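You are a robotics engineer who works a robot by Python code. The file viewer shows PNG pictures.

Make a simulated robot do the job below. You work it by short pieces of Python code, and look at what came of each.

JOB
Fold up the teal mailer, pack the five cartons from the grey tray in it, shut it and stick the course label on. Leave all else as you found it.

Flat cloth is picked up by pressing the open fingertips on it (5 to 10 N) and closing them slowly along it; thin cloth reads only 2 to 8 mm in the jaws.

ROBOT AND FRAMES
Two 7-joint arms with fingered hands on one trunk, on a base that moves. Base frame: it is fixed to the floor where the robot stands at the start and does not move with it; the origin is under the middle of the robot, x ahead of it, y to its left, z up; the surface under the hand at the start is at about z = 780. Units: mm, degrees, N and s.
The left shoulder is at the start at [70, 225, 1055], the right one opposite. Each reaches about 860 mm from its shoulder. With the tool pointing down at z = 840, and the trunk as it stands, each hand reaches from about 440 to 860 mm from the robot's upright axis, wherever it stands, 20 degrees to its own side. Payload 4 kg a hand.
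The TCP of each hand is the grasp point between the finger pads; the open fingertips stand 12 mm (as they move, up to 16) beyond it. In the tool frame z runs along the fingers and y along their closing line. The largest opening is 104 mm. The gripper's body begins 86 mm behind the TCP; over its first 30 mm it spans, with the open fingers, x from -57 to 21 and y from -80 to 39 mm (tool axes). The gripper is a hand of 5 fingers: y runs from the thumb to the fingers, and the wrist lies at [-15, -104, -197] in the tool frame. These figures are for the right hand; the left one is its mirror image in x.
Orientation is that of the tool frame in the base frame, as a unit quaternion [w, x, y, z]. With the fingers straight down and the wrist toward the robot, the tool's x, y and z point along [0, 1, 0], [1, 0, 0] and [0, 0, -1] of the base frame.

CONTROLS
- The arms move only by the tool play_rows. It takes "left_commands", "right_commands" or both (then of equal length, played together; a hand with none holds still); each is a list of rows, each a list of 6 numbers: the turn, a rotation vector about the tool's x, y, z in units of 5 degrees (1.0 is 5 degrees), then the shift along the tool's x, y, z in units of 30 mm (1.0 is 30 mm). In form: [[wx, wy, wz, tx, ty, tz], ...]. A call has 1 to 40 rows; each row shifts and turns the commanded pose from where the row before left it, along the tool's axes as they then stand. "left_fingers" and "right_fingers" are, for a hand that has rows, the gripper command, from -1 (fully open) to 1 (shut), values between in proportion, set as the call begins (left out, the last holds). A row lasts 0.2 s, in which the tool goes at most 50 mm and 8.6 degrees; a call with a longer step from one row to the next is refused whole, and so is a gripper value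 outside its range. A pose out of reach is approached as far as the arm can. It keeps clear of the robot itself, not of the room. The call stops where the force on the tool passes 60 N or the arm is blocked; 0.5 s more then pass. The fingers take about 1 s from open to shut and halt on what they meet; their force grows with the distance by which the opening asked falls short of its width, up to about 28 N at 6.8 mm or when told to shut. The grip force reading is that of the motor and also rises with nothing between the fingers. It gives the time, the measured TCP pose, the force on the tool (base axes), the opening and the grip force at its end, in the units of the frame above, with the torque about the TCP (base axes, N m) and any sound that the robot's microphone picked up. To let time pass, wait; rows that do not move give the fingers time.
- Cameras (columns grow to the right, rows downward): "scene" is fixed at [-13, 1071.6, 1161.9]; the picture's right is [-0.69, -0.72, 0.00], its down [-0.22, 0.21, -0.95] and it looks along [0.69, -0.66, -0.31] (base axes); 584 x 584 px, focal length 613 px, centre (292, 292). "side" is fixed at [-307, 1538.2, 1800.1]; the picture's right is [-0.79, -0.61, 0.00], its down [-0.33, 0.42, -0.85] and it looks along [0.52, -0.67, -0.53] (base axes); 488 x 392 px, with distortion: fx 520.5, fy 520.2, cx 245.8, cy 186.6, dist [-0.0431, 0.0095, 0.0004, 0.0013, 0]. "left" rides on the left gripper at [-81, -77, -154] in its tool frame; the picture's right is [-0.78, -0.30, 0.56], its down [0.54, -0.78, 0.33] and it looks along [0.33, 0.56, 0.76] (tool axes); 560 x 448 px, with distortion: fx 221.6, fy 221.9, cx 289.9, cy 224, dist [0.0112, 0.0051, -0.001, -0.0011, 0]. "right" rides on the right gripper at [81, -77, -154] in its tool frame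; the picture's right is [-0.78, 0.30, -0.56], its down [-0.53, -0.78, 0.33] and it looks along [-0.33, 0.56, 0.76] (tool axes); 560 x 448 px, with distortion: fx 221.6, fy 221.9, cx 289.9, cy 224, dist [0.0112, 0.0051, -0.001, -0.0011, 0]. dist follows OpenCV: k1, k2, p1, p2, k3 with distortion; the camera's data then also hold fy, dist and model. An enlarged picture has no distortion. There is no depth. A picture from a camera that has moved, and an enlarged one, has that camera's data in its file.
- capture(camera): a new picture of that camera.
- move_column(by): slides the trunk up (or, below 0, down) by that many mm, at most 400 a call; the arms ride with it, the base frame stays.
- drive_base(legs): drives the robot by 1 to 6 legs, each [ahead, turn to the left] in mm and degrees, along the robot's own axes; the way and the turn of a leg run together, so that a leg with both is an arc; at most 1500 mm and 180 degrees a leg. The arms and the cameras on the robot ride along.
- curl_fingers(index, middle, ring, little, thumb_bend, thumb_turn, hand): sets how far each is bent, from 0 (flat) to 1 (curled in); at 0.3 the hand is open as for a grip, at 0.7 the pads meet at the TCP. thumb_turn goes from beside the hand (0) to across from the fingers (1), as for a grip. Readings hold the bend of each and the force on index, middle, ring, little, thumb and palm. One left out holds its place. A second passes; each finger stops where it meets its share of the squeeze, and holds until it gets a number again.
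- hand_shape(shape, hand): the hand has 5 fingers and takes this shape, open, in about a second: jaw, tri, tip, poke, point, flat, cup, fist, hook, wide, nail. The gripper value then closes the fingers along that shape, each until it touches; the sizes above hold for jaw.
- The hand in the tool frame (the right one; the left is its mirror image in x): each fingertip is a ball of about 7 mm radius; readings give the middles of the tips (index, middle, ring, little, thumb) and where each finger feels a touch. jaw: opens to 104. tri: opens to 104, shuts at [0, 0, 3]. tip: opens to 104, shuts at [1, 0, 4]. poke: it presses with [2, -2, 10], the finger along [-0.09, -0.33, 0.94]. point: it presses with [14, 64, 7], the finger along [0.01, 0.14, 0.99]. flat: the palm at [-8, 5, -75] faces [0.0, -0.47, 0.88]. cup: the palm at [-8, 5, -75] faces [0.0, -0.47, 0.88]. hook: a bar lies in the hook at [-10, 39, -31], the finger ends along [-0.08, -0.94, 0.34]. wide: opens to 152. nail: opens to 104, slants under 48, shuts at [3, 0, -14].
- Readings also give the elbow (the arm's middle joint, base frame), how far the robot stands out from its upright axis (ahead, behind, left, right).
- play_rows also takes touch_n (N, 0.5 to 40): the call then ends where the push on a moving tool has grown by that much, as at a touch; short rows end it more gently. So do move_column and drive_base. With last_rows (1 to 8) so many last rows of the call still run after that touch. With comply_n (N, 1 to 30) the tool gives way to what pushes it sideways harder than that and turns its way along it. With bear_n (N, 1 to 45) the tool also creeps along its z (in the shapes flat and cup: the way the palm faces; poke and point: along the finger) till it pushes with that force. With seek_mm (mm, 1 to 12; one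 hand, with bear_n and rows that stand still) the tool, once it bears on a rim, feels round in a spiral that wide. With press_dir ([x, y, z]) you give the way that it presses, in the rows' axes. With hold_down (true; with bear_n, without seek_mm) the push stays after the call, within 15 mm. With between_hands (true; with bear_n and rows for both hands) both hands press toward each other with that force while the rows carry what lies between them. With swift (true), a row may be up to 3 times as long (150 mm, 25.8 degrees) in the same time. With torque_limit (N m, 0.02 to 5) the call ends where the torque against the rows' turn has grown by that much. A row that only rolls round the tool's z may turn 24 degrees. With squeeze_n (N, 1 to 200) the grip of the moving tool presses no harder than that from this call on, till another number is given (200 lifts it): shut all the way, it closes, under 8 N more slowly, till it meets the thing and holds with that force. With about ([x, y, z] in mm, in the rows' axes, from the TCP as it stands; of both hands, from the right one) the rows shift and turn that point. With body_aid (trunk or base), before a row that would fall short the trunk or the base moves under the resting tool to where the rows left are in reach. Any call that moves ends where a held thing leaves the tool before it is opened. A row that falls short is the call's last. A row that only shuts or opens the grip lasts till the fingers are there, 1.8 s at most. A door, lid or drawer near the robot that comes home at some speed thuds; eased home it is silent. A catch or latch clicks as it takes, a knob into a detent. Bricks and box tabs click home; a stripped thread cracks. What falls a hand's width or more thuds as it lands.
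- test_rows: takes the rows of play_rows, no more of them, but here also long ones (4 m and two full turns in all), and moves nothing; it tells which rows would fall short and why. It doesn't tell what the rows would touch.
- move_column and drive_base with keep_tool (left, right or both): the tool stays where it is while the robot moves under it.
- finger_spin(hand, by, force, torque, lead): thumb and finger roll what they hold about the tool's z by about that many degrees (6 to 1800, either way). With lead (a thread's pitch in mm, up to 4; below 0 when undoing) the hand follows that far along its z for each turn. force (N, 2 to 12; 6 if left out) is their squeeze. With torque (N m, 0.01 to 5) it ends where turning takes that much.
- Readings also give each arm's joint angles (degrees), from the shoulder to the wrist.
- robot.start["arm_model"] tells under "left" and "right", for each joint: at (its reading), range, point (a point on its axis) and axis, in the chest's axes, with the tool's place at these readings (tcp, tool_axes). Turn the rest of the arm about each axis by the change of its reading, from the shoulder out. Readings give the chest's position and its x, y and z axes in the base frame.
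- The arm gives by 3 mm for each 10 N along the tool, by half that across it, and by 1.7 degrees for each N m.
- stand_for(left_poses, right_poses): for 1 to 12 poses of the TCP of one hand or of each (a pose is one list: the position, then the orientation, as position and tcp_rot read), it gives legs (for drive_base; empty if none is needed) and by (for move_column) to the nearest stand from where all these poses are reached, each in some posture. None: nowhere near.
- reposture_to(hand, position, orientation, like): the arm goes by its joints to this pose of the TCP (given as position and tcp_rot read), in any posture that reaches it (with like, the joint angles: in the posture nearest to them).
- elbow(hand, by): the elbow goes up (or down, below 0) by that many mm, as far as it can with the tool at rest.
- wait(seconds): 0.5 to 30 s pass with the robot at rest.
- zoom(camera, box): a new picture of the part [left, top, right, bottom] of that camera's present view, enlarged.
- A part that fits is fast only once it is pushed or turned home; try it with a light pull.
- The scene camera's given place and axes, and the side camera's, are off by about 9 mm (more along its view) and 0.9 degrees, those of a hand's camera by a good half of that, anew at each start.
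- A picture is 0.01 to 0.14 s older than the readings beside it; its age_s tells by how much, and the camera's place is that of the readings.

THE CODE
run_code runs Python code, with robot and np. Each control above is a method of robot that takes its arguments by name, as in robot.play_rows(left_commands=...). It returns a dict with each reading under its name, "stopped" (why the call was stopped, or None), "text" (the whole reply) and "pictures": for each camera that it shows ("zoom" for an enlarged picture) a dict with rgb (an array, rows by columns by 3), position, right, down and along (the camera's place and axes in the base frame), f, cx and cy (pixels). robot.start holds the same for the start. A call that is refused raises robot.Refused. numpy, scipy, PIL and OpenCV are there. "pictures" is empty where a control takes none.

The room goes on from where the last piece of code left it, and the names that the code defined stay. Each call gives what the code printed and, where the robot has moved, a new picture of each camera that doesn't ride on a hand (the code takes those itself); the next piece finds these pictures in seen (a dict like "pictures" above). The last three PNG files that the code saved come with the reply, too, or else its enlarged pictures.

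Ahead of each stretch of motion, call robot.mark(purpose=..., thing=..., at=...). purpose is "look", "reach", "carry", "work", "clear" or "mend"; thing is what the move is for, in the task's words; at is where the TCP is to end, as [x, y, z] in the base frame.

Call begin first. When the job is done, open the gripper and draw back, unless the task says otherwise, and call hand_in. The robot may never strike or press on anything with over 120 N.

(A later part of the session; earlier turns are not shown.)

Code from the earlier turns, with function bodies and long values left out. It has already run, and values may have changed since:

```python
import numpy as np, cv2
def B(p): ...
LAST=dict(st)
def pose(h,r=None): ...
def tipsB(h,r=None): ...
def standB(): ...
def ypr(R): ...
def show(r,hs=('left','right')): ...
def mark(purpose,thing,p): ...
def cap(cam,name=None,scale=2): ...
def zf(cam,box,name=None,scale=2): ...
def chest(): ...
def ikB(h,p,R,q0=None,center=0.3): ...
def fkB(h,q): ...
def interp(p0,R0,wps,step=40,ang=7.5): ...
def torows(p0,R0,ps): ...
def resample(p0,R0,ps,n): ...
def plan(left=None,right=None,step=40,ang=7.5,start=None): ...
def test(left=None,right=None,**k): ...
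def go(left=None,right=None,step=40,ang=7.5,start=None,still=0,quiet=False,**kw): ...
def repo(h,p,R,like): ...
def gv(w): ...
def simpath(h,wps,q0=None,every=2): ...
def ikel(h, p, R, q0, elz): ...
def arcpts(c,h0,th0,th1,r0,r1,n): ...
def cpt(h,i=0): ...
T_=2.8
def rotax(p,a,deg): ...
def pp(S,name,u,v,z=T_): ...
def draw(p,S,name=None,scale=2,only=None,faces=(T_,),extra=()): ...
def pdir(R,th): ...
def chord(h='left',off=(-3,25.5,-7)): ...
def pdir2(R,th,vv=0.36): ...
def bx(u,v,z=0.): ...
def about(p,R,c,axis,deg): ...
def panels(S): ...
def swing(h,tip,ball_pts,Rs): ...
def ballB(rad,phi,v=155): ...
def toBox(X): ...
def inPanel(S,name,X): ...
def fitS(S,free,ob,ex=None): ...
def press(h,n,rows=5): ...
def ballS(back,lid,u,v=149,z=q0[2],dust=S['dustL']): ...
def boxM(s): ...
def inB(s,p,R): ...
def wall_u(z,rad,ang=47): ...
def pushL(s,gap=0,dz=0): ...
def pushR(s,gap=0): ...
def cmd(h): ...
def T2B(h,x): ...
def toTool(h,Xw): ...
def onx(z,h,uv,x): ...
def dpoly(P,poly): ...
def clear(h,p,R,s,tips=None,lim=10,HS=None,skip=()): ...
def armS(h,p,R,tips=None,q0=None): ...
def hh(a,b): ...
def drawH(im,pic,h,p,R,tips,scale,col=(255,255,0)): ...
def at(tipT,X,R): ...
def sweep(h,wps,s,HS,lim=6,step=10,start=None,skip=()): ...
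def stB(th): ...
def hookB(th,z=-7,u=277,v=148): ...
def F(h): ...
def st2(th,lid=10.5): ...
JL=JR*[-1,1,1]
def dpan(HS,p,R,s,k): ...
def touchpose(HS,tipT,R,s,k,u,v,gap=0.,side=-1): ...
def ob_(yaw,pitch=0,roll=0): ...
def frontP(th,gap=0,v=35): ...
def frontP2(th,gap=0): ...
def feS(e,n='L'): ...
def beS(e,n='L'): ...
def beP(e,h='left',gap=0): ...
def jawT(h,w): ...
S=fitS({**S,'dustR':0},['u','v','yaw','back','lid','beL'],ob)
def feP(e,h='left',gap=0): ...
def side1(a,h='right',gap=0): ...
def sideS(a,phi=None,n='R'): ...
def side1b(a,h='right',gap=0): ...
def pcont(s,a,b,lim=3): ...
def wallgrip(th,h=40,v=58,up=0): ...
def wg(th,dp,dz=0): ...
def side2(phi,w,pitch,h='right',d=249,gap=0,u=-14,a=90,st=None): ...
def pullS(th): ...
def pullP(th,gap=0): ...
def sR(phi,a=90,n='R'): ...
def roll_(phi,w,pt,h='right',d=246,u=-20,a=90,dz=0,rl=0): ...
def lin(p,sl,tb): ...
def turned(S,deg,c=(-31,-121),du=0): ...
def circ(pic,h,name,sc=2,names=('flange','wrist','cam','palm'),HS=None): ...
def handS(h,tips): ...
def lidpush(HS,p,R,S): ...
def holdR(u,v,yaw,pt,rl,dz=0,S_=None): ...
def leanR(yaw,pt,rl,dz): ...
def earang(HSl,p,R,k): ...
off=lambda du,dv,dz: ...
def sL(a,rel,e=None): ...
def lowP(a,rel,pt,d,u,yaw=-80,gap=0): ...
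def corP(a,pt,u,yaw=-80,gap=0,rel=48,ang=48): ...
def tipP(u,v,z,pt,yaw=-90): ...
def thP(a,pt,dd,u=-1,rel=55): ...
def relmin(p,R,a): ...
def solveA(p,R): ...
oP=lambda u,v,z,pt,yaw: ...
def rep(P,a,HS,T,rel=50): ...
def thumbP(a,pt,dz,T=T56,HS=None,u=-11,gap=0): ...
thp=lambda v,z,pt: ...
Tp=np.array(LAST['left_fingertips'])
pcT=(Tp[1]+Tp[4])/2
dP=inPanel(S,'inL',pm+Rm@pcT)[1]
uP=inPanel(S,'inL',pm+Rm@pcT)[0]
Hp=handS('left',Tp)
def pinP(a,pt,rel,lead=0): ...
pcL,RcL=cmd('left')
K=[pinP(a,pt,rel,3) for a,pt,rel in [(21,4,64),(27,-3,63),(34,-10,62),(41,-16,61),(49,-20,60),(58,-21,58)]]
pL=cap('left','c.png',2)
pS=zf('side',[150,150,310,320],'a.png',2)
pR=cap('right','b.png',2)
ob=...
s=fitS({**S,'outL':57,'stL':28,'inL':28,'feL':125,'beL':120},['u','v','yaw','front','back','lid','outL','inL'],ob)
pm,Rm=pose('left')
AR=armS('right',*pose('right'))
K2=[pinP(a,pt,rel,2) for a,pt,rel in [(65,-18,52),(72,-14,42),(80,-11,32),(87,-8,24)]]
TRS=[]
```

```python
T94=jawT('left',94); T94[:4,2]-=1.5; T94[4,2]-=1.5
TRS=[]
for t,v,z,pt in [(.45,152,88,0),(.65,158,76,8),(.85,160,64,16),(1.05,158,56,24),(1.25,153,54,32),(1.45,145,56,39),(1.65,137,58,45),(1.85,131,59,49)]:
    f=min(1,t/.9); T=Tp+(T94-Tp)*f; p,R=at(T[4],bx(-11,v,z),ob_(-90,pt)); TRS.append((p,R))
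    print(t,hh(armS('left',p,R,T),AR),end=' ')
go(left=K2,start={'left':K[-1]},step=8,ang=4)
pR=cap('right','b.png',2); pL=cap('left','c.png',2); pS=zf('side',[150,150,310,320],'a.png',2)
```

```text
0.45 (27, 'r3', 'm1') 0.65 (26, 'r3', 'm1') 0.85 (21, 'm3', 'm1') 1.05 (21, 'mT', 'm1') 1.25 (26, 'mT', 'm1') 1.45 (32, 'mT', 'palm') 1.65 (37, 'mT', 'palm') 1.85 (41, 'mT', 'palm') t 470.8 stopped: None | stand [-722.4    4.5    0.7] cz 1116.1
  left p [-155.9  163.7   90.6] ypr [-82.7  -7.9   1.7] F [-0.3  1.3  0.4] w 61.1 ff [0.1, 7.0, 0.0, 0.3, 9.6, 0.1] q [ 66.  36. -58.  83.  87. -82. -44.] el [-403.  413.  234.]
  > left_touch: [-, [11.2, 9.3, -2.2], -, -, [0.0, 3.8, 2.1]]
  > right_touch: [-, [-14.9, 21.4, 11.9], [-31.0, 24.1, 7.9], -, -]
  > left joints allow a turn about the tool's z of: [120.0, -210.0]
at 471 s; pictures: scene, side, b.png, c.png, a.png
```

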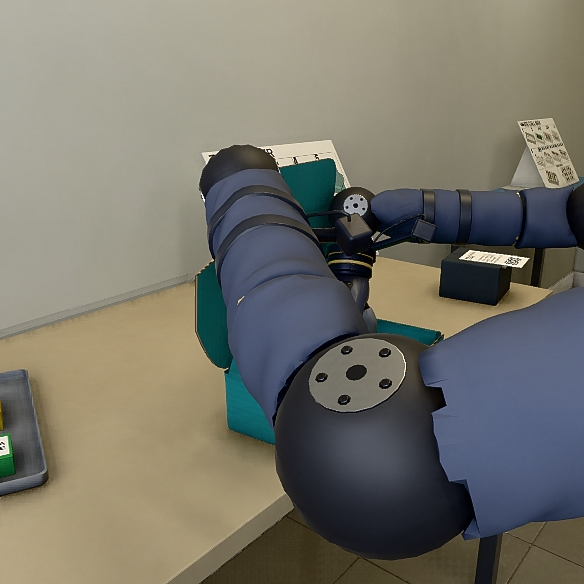

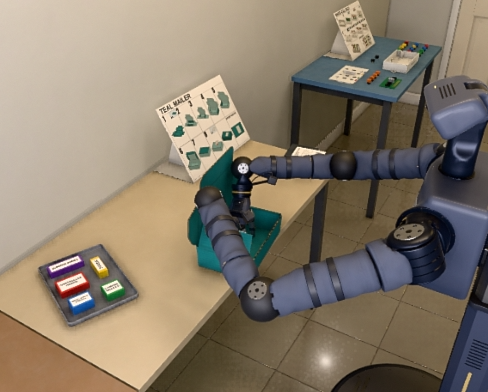

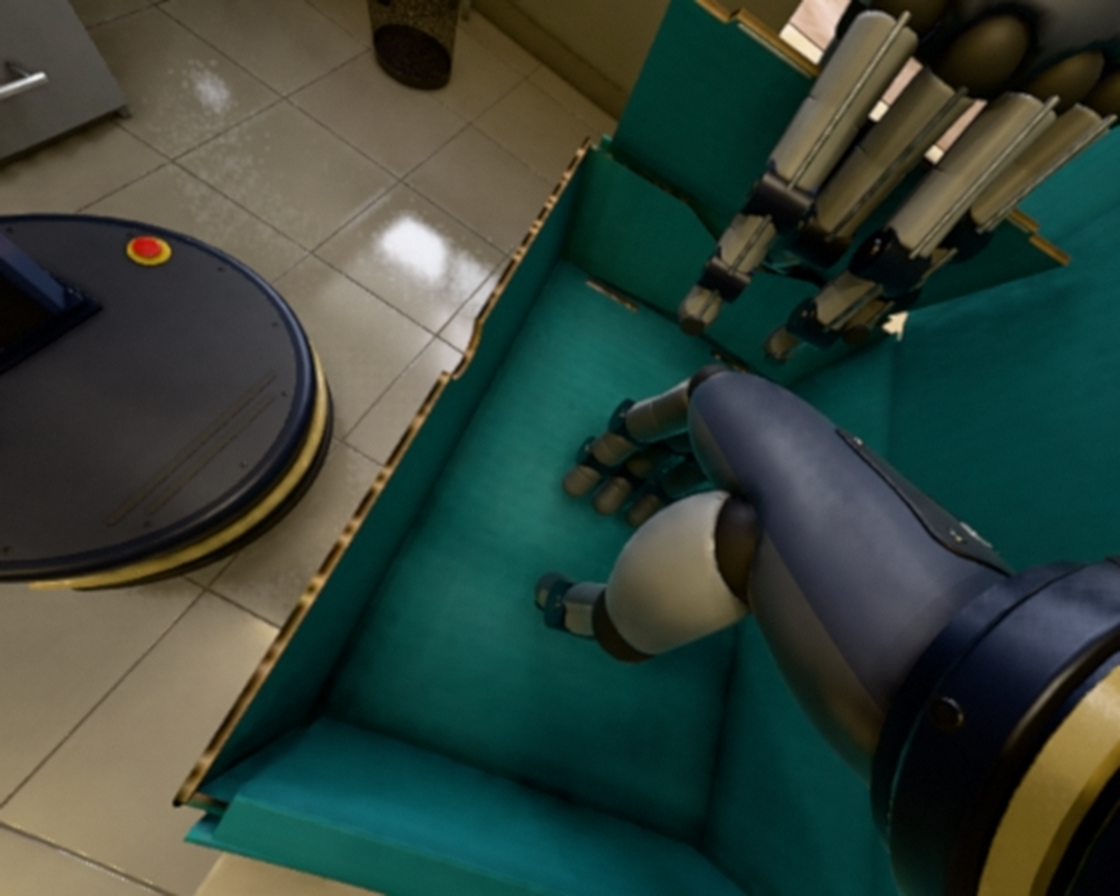

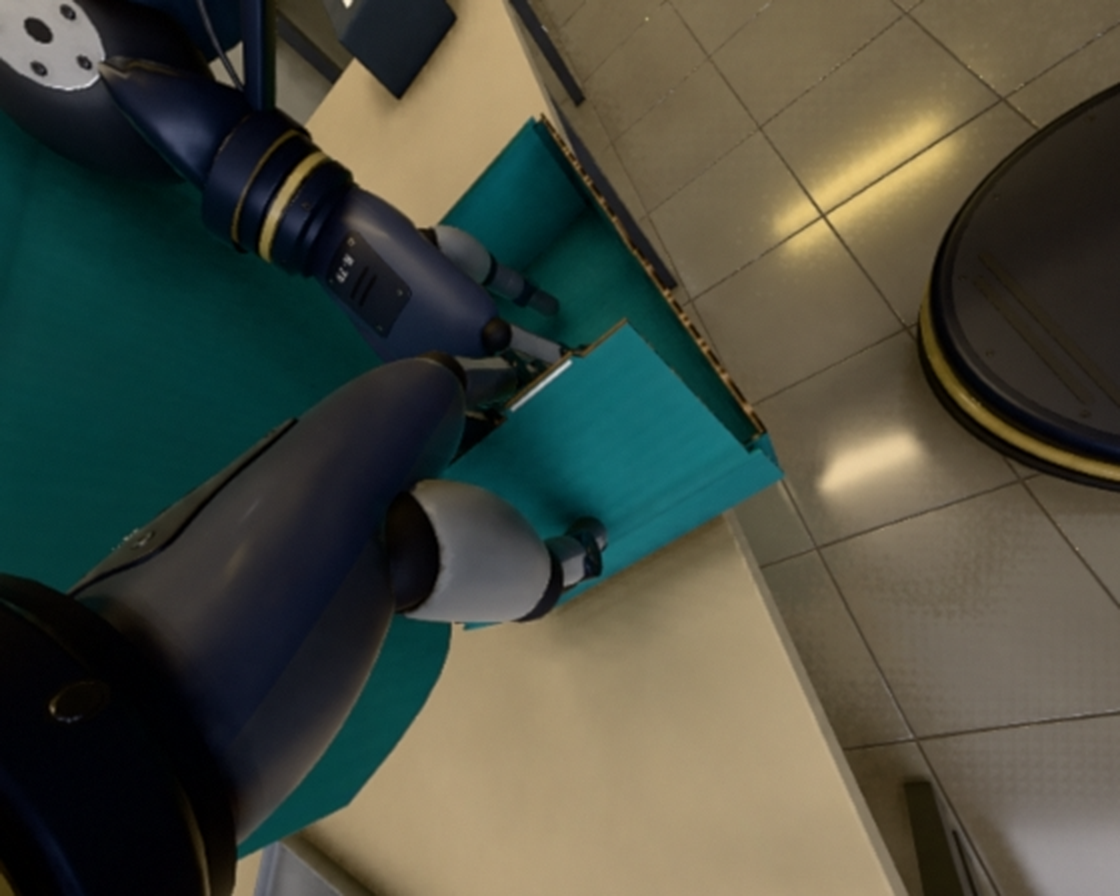

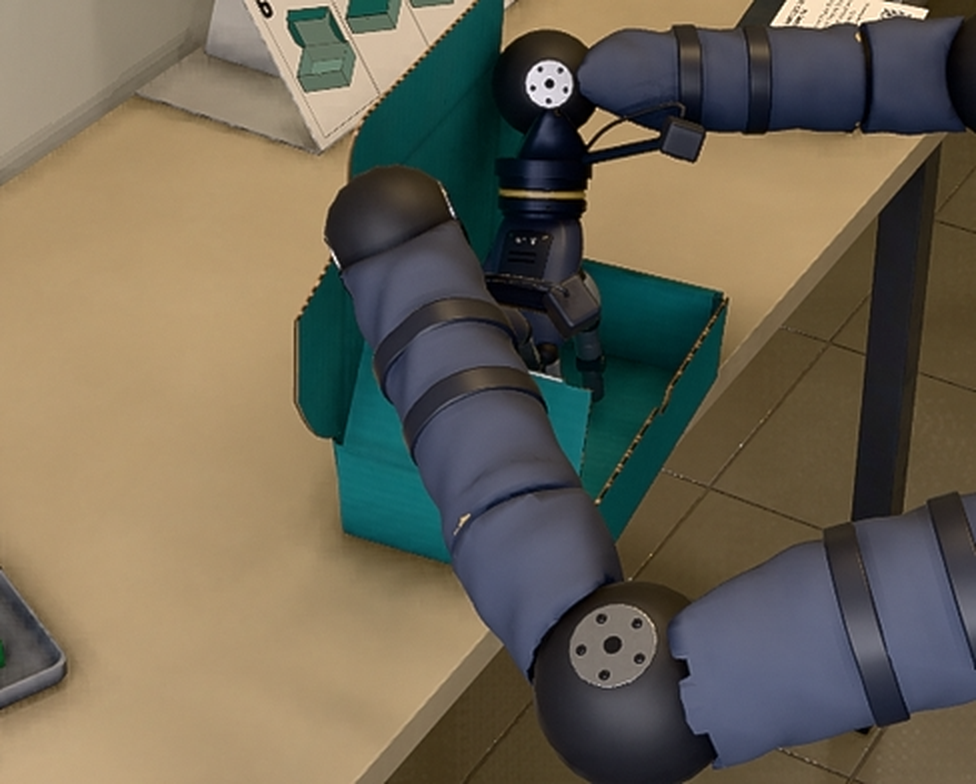

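```python
mark('work','left side wall of the mailer',TRS[-1][0])
go(left=TRS,start={'left':K2[-1]},step=45,ang=8.5,left_fingers=gv(94),squeeze_n=200); show(LAST|{'text':''},['right'])
print(np.round([toBox(x) for x in tipsB('left')],1))
pR=cap('right','b.png',2); pL=cap('left','c.png',2); pS=zf('side',[150,150,310,320],'a.png',2)
```

```text
t 472.9 stopped: None | stand [-722.4    4.5    0.7] cz 1118.0
  left p [-152.2  136.5  100.1] ypr [-84.4  49.    2.2] F [ 0.   2.5 -1.6] w 93.5 ff [0.1, 0.1, 0.1, 0.1, 2.1, 0.0] q [ 39.  34. -30.  72. 127. -71. -83.] el [-469.  407.  131.]
  > left_touch: [-, -, -, -, [-1.7, -57.3, 4.6]]
  > right_touch: [-, [-14.8, 20.6, 9.9], [-30.8, 23.7, 7.9], -, -]
  > left joints allow a turn about the tool's z of: [100.0, -50.0]
t 472.9 stopped: None | stand [-722.4    4.5    0.7] cz 1118.0
  right p [-142.1   12.4   21.7] ypr [97.1 -8.4 12.5] F [ 1.2 -4.6 26.7] w 34.2 ff [0.0, 11.3, 15.2, 0.0, 0.0, 0.0] q [ 70.   3. -64.  42.  89. -86. -59.] el [-341. -216.  233.]
[[-20.1  59.2 141. ]
 [ -1.6  60.3 139. ]
 [ 14.5  59.7 145.3]
 [ 29.5  74.8 156.7]
 [-11.3 138.7  53.7]]
at 473 s; pictures: scene, side, b.png, c.png, a.png
```

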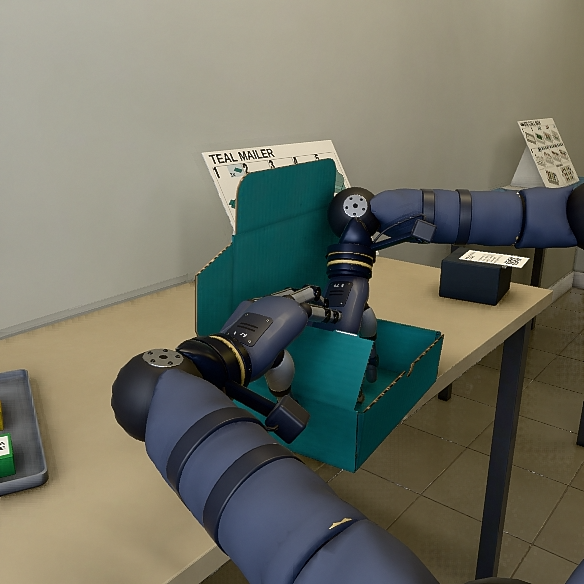

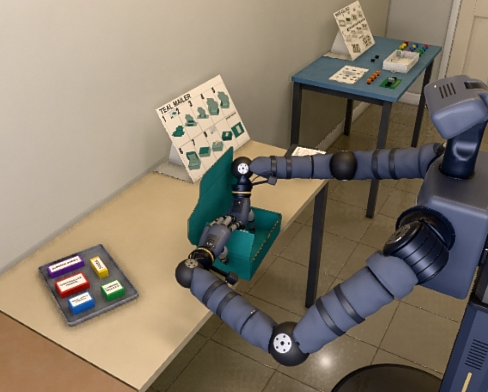

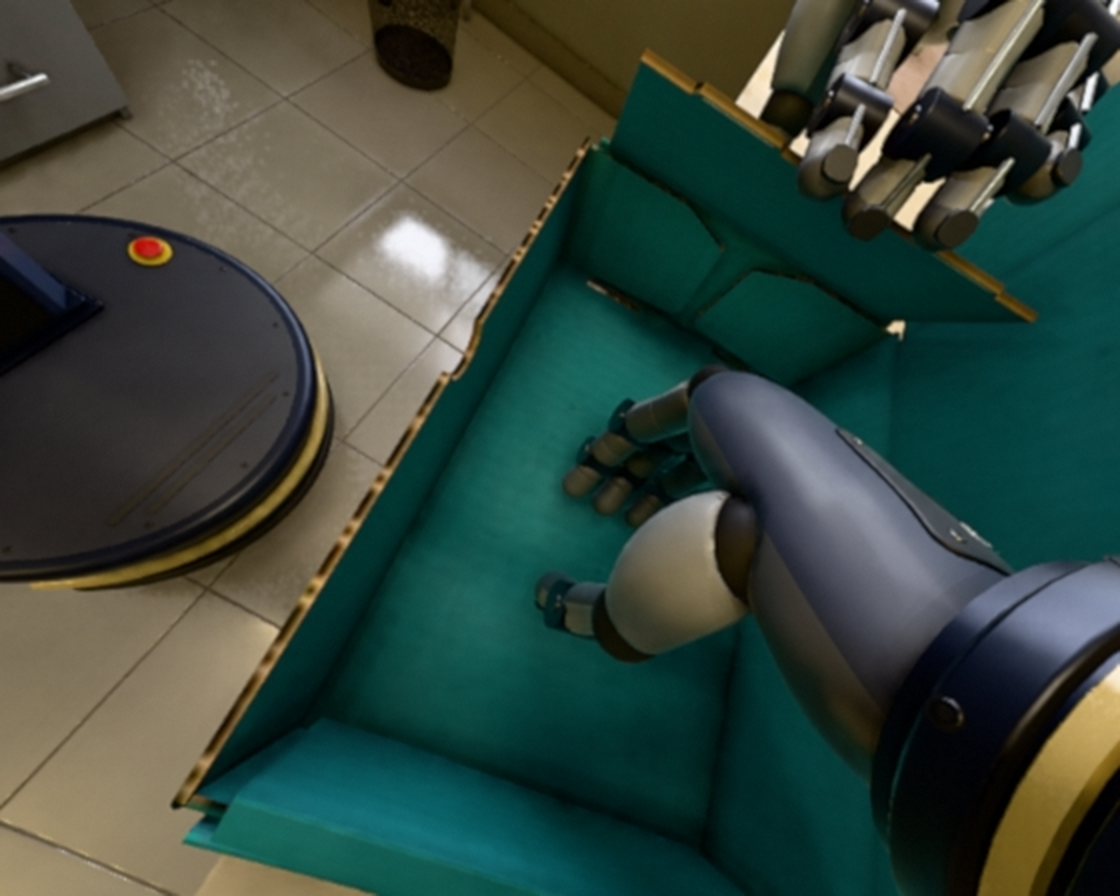

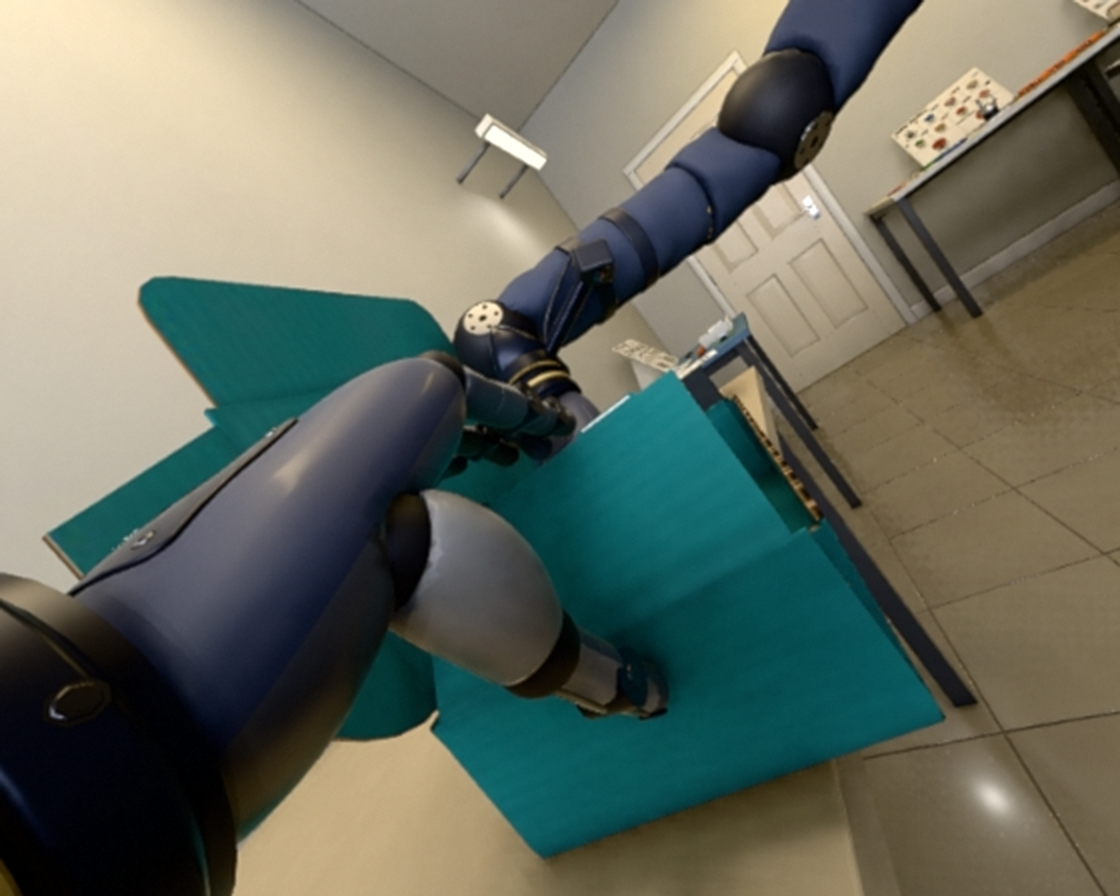

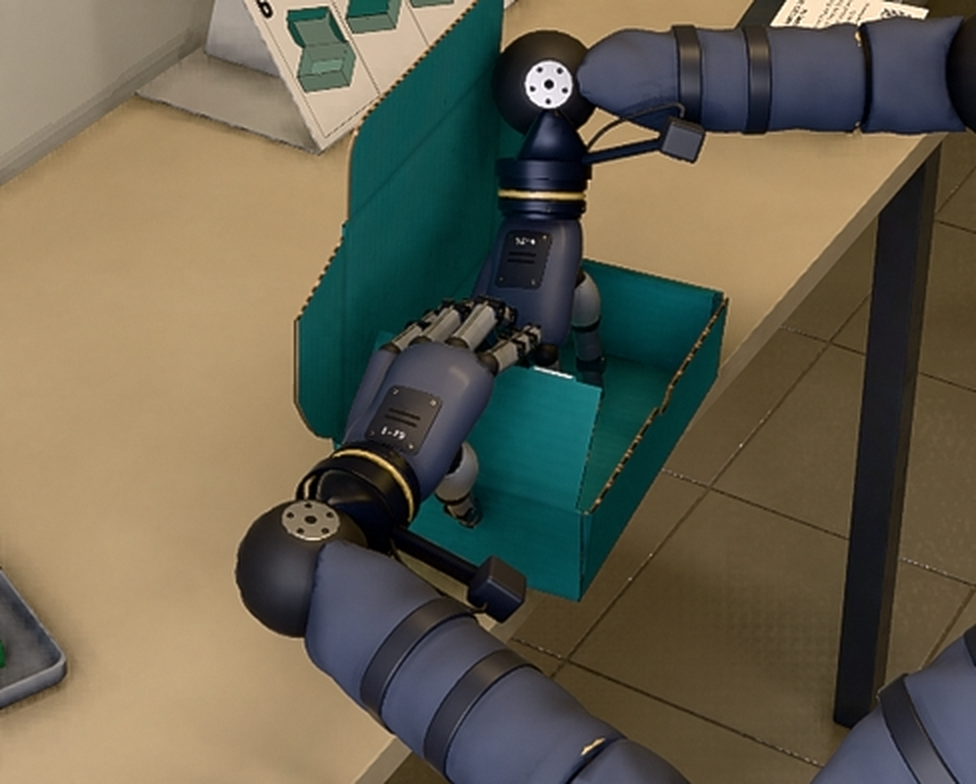

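```python
ob=[(pS,2,(601,384),'inL',-75.5,273,0),(pS,2,(580,600),'outL',-82.7,125.5,0),(pL,2,(672,372),'inL',-75.5,273,0),(pL,2,(944,718),'outL',-82.7,125.5,0),(pL,2,(545,858),'outL',82.7,125.5,0),(pL,2,(431,727),'outL',82.7,197,0),
    (pR,2,(645,49),'inL',-75.5,273,0),(pR,2,(1036,314),'inL',75.5,273,0),(pR,2,(174,804),'front',-152.5,-123,0),(pR,2,(587,138),'front',-152.5,123,0),(pR,2,(900,333),'back',152.2,123,T_),(pS,2,(295,318),'dustL',283,176.5,1.4),(pL,2,(43,539),'dustL',283,176.5,0)]
s=fitS({**S,'outL':88,'stL':20,'inL':20,'feL':89,'beL':89},['u','v','yaw','front','back','lid','outL','inL'],ob); S.update(s)
print(toBox(pp(S,'inL',0,273,0)),[inPanel(S,'inL',x).round(1) for x in tipsB('left')],np.round([toBox(x) for x in tipsB('left')],1))
pcL,RcL=cmd('left'); print(toBox(pcL+RcL@T94[4]),ypr(RcL))
```

```text
{'u': -126.26, 'v': 40.45, 'yaw': 7.69, 'front': 85.86, 'back': 83.04, 'lid': 11.81, 'outL': 90.91, 'inL': 21.58} res [1.  0.7 1.7 0.8 0.5 3.9 0.5 0.7 0.9 1.2 1.4 1.8 4.4] []
[  0.   76.  131.1] [array([-20.9, 291.9,   6. ]), array([ -2.5, 289.8,   6.5]), array([ 13.6, 294.8,   2.7]), array([ 28.6, 292.9, -16.2]), array([-12.3, 173.9,   6.3])] [[-20.9  58.8 141. ]
 [ -2.5  59.8 139. ]
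 [ 13.6  59.3 145.3]
 [ 28.6  74.4 156.7]
 [-12.3 138.3  53.7]]
[-12.2 129.7  58. ] [-83.9  50.    2. ]
at 473 s; pictures: scene, side
```

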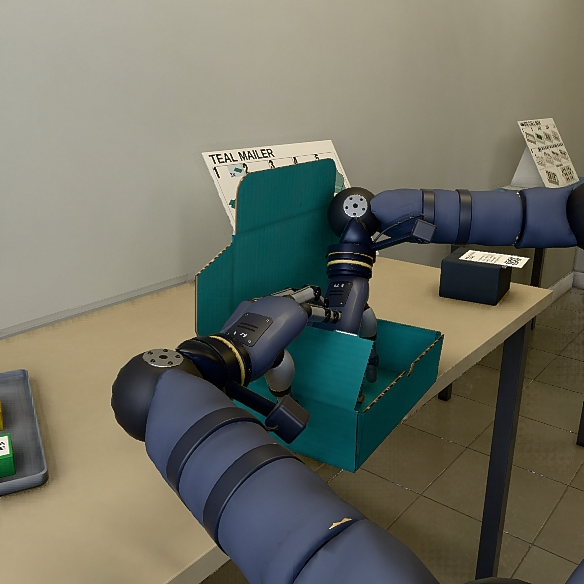

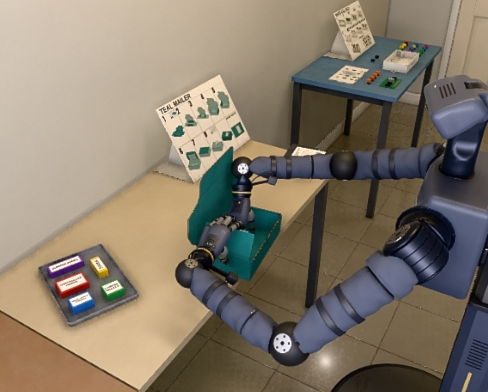

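```python
def Tj(w): T=jawT('left',w); T[:4,2]-=2.3; T[4,2]-=2; return T
def rollL(phi,w,zt,u=-12,lead=1.5):
    T=Tj(w); st=phi/2; s_={**S,'outL':90,'stL':st,'inL':phi-st,'feL':90,'beL':90,'front':88,'back':86}
    for pt in np.arange(70,-30,-.25):
        p,R=at(T[4],bx(u,135-lead,zt),ob_(-90,pt)); q=inPanel(s_,'inL',p+R@T[1])
        if q[2]>-7+lead and q[1]>215: break
    return p,R,pt,q,s_
AR=armS('right',*pose('right'))
for phi,w,zt in [(45,50,63),(60,50,62),(75,50,61),(90,50,59),(105,50,56),(120,50,52),(120,44,52),(135,40,42),(150,34,28),(160,28,18)]:
    p,R,pt,q,s_=rollL(phi,w,zt); T=Tj(w)
    print(phi,w,'pt',pt,'d',q.round(),'tcp',toBox(p).round(),{k:v for k,v in clear('left',p,R,s_,HS=handS('left',T),lim=4).items() if k[1]!='T'},hh(armS('left',p,R,T),AR))
M1=at(T94[4],bx(-12,137,65),ob_(-90,58)); print([inPanel(S,'inL',M1[0]+M1[1]@t).round() for t in T94[:4]],[inPanel(S,'inL',M1[0]+M1[1]@t).round() for t in Tj(70)[:4]],[inPanel(S,'inL',M1[0]+M1[1]@t).round() for t in Tj(50)[:4]])
```

```text
45 50 pt 55.5 d [ -1. 249.  -5.] tcp [-12. 118.  92.] {'m3>inL': 3.7} (62, 'mT', 'm1')
60 50 pt 45.0 d [ -1. 249.  -5.] tcp [-12. 113.  88.] {} (51, 'mT', 'm1')
75 50 pt 34.25 d [ -1. 249.  -5.] tcp [-12. 108.  83.] {'t2>outL': 3.1} (42, 'm3', 'm1')
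90 50 pt 24.0 d [ -1. 251.  -5.] tcp [-12. 105.  76.] {'t2>outL': 1.5, 't2>stL': 3.5} (31, 'm2', 'm1')
105 50 pt 13.75 d [ -1. 254.  -5.] tcp [-12. 102.  68.] {'t2>outL': -0.1, 't2>stL': 1.5, 't2>feL': 3.6} (24, 'm2', 'm1')
120 50 pt 3.0 d [ -1. 259.  -5.] tcp [-12. 101.  58.] {'t2>outL': -2.5, 't2>stL': -1.9, 't2>feL': 0.8, 't2>inL': 3.3} (14, 'm1', 'm1')
120 44 pt 6.75 d [ -1. 252.  -5.] tcp [-12. 104.  59.] {'t2>outL': -1.0, 't2>stL': 0.2, 't2>feL': 1.7} (22, 'm1', 'm1')
135 40 pt 3.0 d [ -1. 255.  -5.] tcp [-12. 106.  47.] {'t2>outL': -1.5, 't2>stL': -0.5, 't2>feL': 1.1} (21, 'm1', 'm1')
150 34 pt 0.75 d [ -1. 262.  -5.] tcp [-12. 109.  32.] {'t2>outL': -1.9, 't2>stL': -0.9, 't2>feL': 0.8} (23, 'm1', 'm1')
160 28 pt 70.0 d [ -1. 219.   5.] tcp [-12. 129.  40.] {'wrist>table': -28.5, 'flange>table': -12.9, 'r3>outL': -8.6, 'm2>stL': -8.4, 'm3>stL': -8.4, 'i3>outL': -7.6, 'i2>outL': -7.2, 'm2>outL': -6.9, 'm3>outL': -6.9, 'r3>stL': -6.1, 'i3>feL': -5.9, 'r2>stL': -5.7, 'r2>outL': -5.5, 'i2>stL': -5.5, 'i3>stL': -5.5, 'm2>inL': -4.8, 'm3>inL': -4.8, 'r3>beL': -3.4, 'i3>inL': -2.9, 'r3>inL': -2.1, 'i2>inL': -0.9, 'r2>inL': -0.9, 'i2>feL': 1.2, 'm3>feL': 1.7, 'l3>outL': 3.4, 'm3>beL': 3.6} (78, 'mT', 'm1')
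[array([-18., 290., -19.]), array([ -1., 291., -18.]), array([ 16., 291., -22.]), array([ 31., 285., -40.])] [array([-18., 279., -15.]), array([ -1., 279., -15.]), array([ 16., 279., -19.]), array([ 31., 275., -35.])] [array([-18., 269., -13.]), array([ -1., 269., -12.]), array([ 15., 270., -16.]), array([ 30., 266., -31.])]
at 473 s; pictures: none, as the robot has not moved
```

```python
M1=at(T94[4],bx(-12,137,48),ob_(-90,63)); print([inPanel(S,'inL',M1[0]+M1[1]@t).round() for t in T94[:2]],[inPanel(S,'inL',M1[0]+M1[1]@t).round() for t in Tj(48)[:2]],clear('left',*M1,S,HS=handS('left',T94),lim=8))
RL=[rollL(phi,48,zt,lead=2.5)[:2] for phi,zt in [(44,58),(55,60),(67,60),(80,60),(92,59),(104,57),(116,54)]]
test(left=[M1]+RL,start={'left':(pcL,RcL)},step=20,ang=8)
go(left=[M1],start={'left':(pcL,RcL)},step=20,ang=7)
go(left=RL,start={'left':M1},step=30,ang=5.5,left_fingers=gv(48)); show(LAST|{'text':''},['right'])
print(np.round([toBox(x) for x in tipsB('left')],1))
pR=cap('right','b.png',2); pL=cap('left','c.png',2); pS=zf('side',[150,150,310,320],'a.png',2)
```

```text
[array([-18., 276., -17.]), array([ -1., 276., -16.])] [array([-18., 254.,  -9.]), array([ -1., 254.,  -8.])] {'tT>outL': 2.5, 'tT>feL': 3.0}
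rows 15 every row is in reach
left fingertips at the last pose, as now bent (base frame): [[436.0, 581.0, 841.0], [452.0, 588.0, 840.0], [470.0, 587.0, 844.0], [483.0, 595.0, 863.0], [412.0, 693.0, 834.0]]
t 474.0 stopped: None | stand [-722.4    4.5    0.7] cz 1115.9
  left p [-153.6  153.2   98.4] ypr [-83.3  62.3   1.1] F [-1.6  1.6  0.6] w 92.4 ff [0.0, 0.0, 0.0, 0.0, 1.7, 0.1] q [ 35.  30. -25.  64. 138. -77. -92.] el [-475.  394.  111.]
  > left_touch: [-, -, -, -, [0.4, -45.7, 10.2]]
  > right_touch: [-, [-15.0, 22.5, 10.8], [-30.9, 24.6, 9.3], -, -]
  > left joints allow a turn about the tool's z of: [90.0, -70.0]
t 477.1 stopped: None | stand [-722.4    4.5    0.7] cz 1115.5
  left p [-151.4  140.9   63.7] ypr [-82.3   4.2   0.5] F [0.6 1.4 5. ] w 43.8 ff [0.1, 3.0, 0.0, 0.0, 2.1, 0.0] q [ 59.  36. -54.  81.  94. -73. -51.] el [-417.  414.  204.]
  > left_touch: [-, [10.1, 25.6, 12.7], -, -, [0.5, -26.3, 3.4]]
  > right_touch: [-, [-15.0, 22.5, 12.1], [-31.0, 24.3, 8.1], -, -]
  > left joints allow a turn about the tool's z of: [120.0, -210.0]
t 477.1 stopped: None | stand [-722.4    4.5    0.7] cz 1115.5
  right p [-142.3   12.1   22.1] ypr [97.1 -8.4 12.5] F [ 2.1 -4.1 26.4] w 34.0 ff [0.0, 12.6, 13.9, 0.0, 0.1, 0.0] q [ 70.   3. -64.  42.  89. -86. -59.] el [-338. -215.  235.]
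[[-17.4  75.4  61.2]
 [ -0.9  74.9  61.5]
 [ 16.3  78.8  64.2]
 [ 30.   76.9  78.4]
 [-11.1 134.8  58.9]]
at 477 s; pictures: scene, side, b.png, c.png, a.png
```

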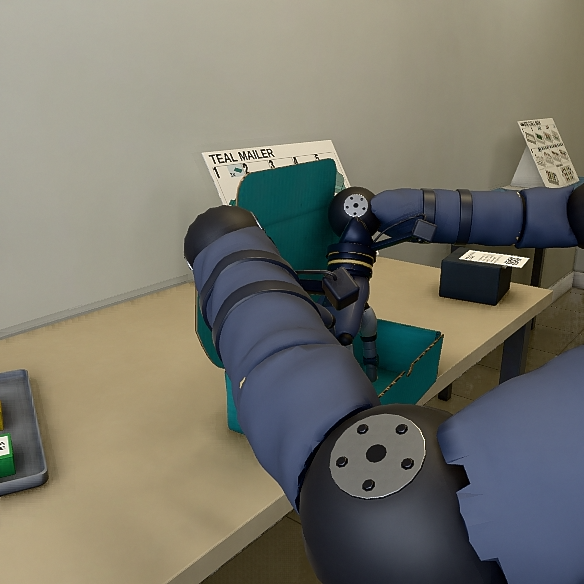

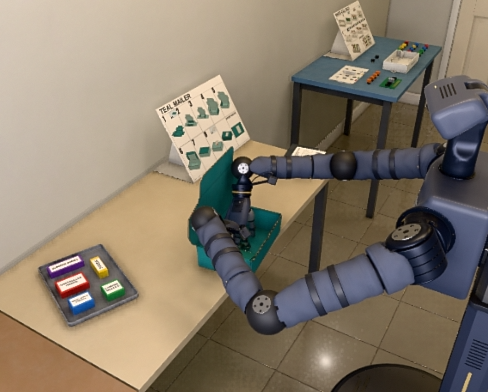

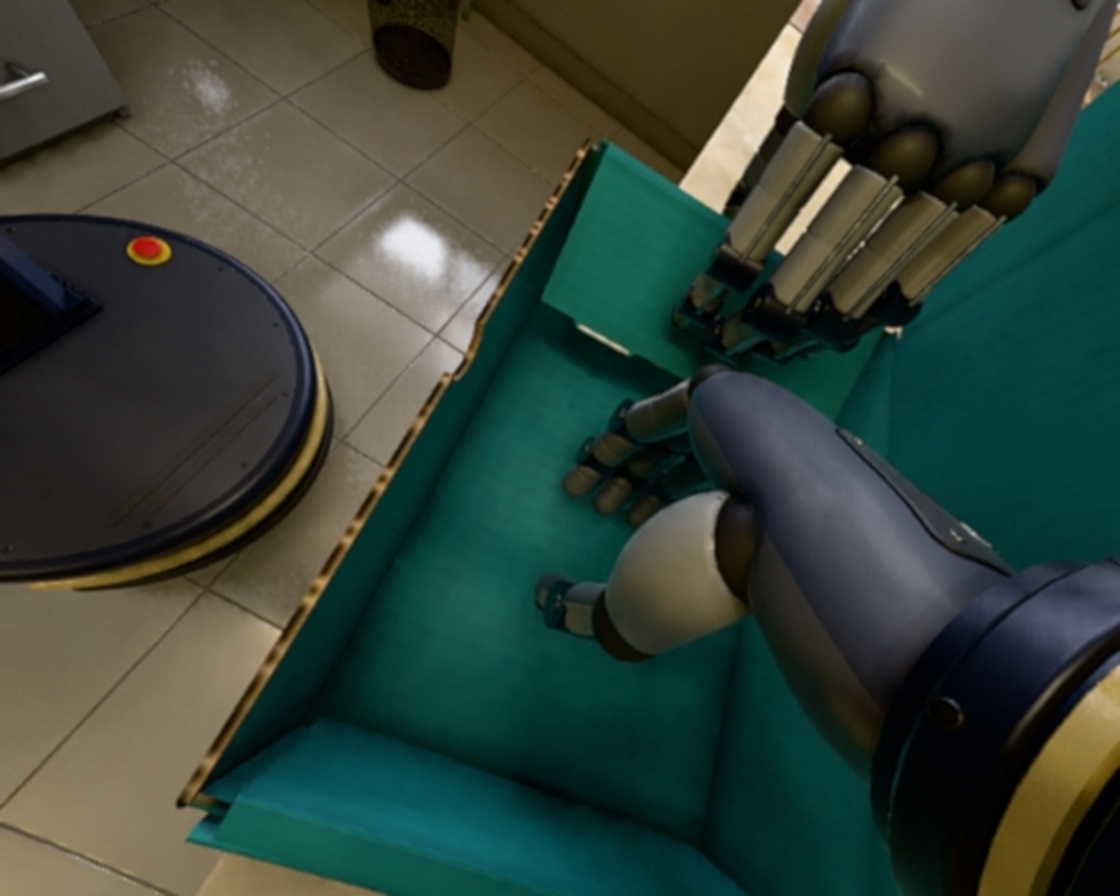

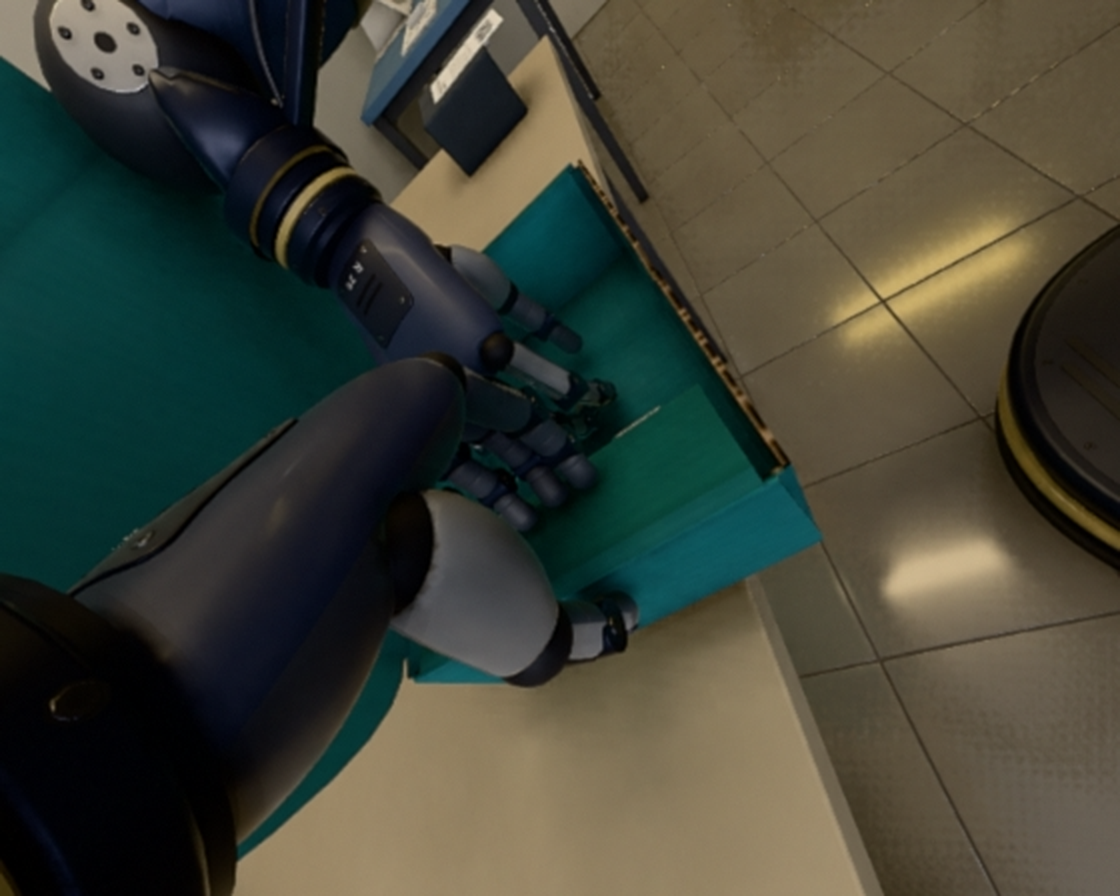

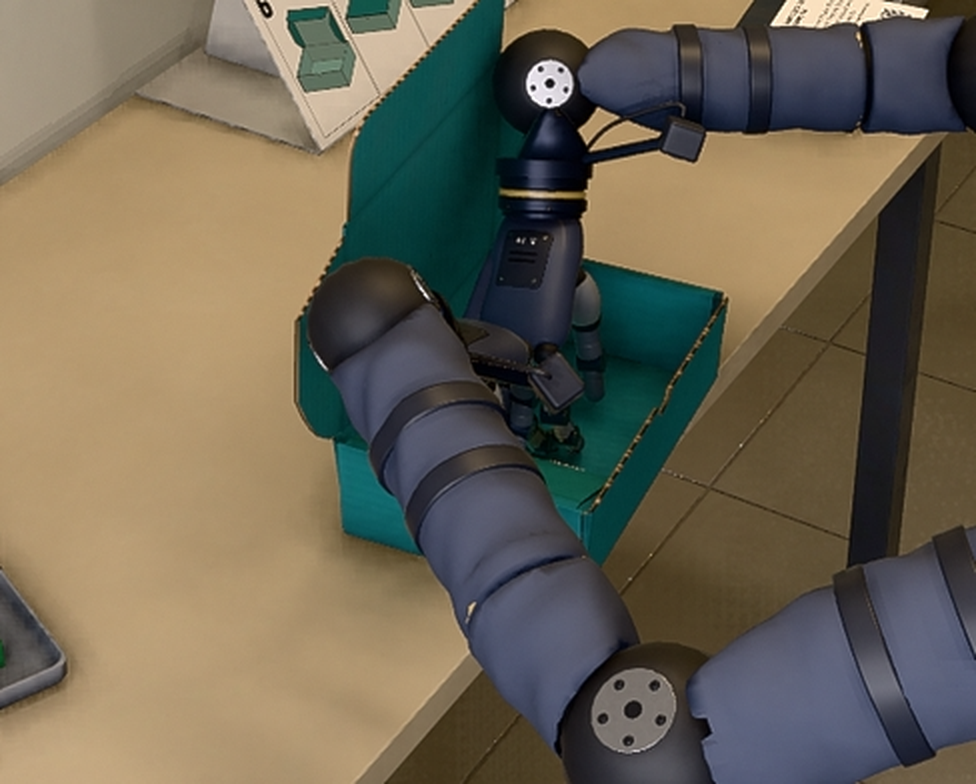

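```python
N1=[(bx(-12,v,z),ob_(-90,pt)) for v,z,pt in [(105,52,2),(108,40,0.5),(110,28,0),(111,17.5,0)]]
N2=(bx(-12,120.5,19.5),ob_(-90,-1))
test(left=N1+[N2],start={'left':RL[-1]},step=8)
go(left=N1,start={'left':RL[-1]},step=7,left_fingers=gv(33))
print(np.round([toBox(x) for x in tipsB('left')],1))
if LAST.get('stopped') is None:
    go(left=[N2],start={'left':N1[-1]},step=3,left_fingers=1,still=5); show(LAST|{'text':''},['right'])
    print(np.round([toBox(x) for x in tipsB('left')],1))
pR=cap('right','b.png',2); pL=cap('left','c.png',2); pz=zf('right',[270,90,430,218],'a.png',2)
```

```text
rows 10 every row is in reach
left fingertips at the last pose, as now bent (base frame): [[424.0, 629.0, 795.0], [440.0, 633.0, 795.0], [456.0, 641.0, 798.0], [470.0, 641.0, 811.0], [414.0, 688.0, 798.0]]
t 479.2 stopped: None | stand [-722.4    4.5    0.6] cz 1115.9
  left p [-152.   150.5   20.1] ypr [-82.5  -0.5   0.5] F [ 0.5 -0.4  2.4] w 30.4 ff [0.0, 0.0, 1.8, 0.1, 0.6, 0.0] q [ 58.  36. -59.  79.  90. -71. -52.] el [-415.  410.  198.]
  > left_touch: [-, -, [27.6, 12.9, 2.2], -, [0.2, -15.4, 2.9]]
  > right_touch: [-, [-14.0, 22.8, 11.0], [-31.5, 23.9, 7.2], -, -]
  > left joints allow a turn about the tool's z of: [120.0, -210.0]
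[[-17.   90.8  15.2]
 [ -0.1  90.7  15.8]
 [ 17.1  94.5  18.4]
 [ 32.7  92.4  32.3]
 [-11.1 136.7  17.8]]
t 481.1 stopped: None | stand [-722.4    4.5    0.6] cz 1115.9
  left p [-153.   161.7   17.5] ypr [-82.5  -1.9   0.4] F [2.4 1.4 0.2] w 8.9 ff [13.0, 5.7, 0.9, 1.6, 22.4, 0.1] q [ 58.  37. -59.  79.  90. -72. -52.] el [-418.  414.  199.]
  > left_mean force: [2.14, 2.15, -0.03]
  > left_touch: [[-8.0, 5.2, 3.6], [10.9, 5.5, 2.5], [26.9, 3.9, -0.8], [40.9, 3.4, -12.9], [0.1, -4.9, 1.2]]
  > right_mean force: [2.13, -3.53, 26.58]
  > right_touch: [-, [-14.8, 21.4, 12.1], [-30.7, 23.0, 8.7], -, -]
  > left joints allow a turn about the tool's z of: [120.0, -210.0]
t 481.1 stopped: None | stand [-722.4    4.5    0.6] cz 1115.9
  right p [-142.1   12.3   21.9] ypr [97.1 -8.3 12.5] F [ 1.3 -3.7 27.6] w 33.8 ff [0.0, 11.9, 15.3, 0.1, 0.0, 0.0] q [ 70.   3. -64.  42.  89. -87. -58.] el [-338. -215.  228.]
[[-18.5 114.7  14.3]
 [  0.6 113.7  14.9]
 [ 17.2 114.   19.1]
 [ 31.6 114.2  30.6]
 [-11.4 133.1  16.4]]
at 481 s; pictures: scene, side, b.png, c.png, a.png
```

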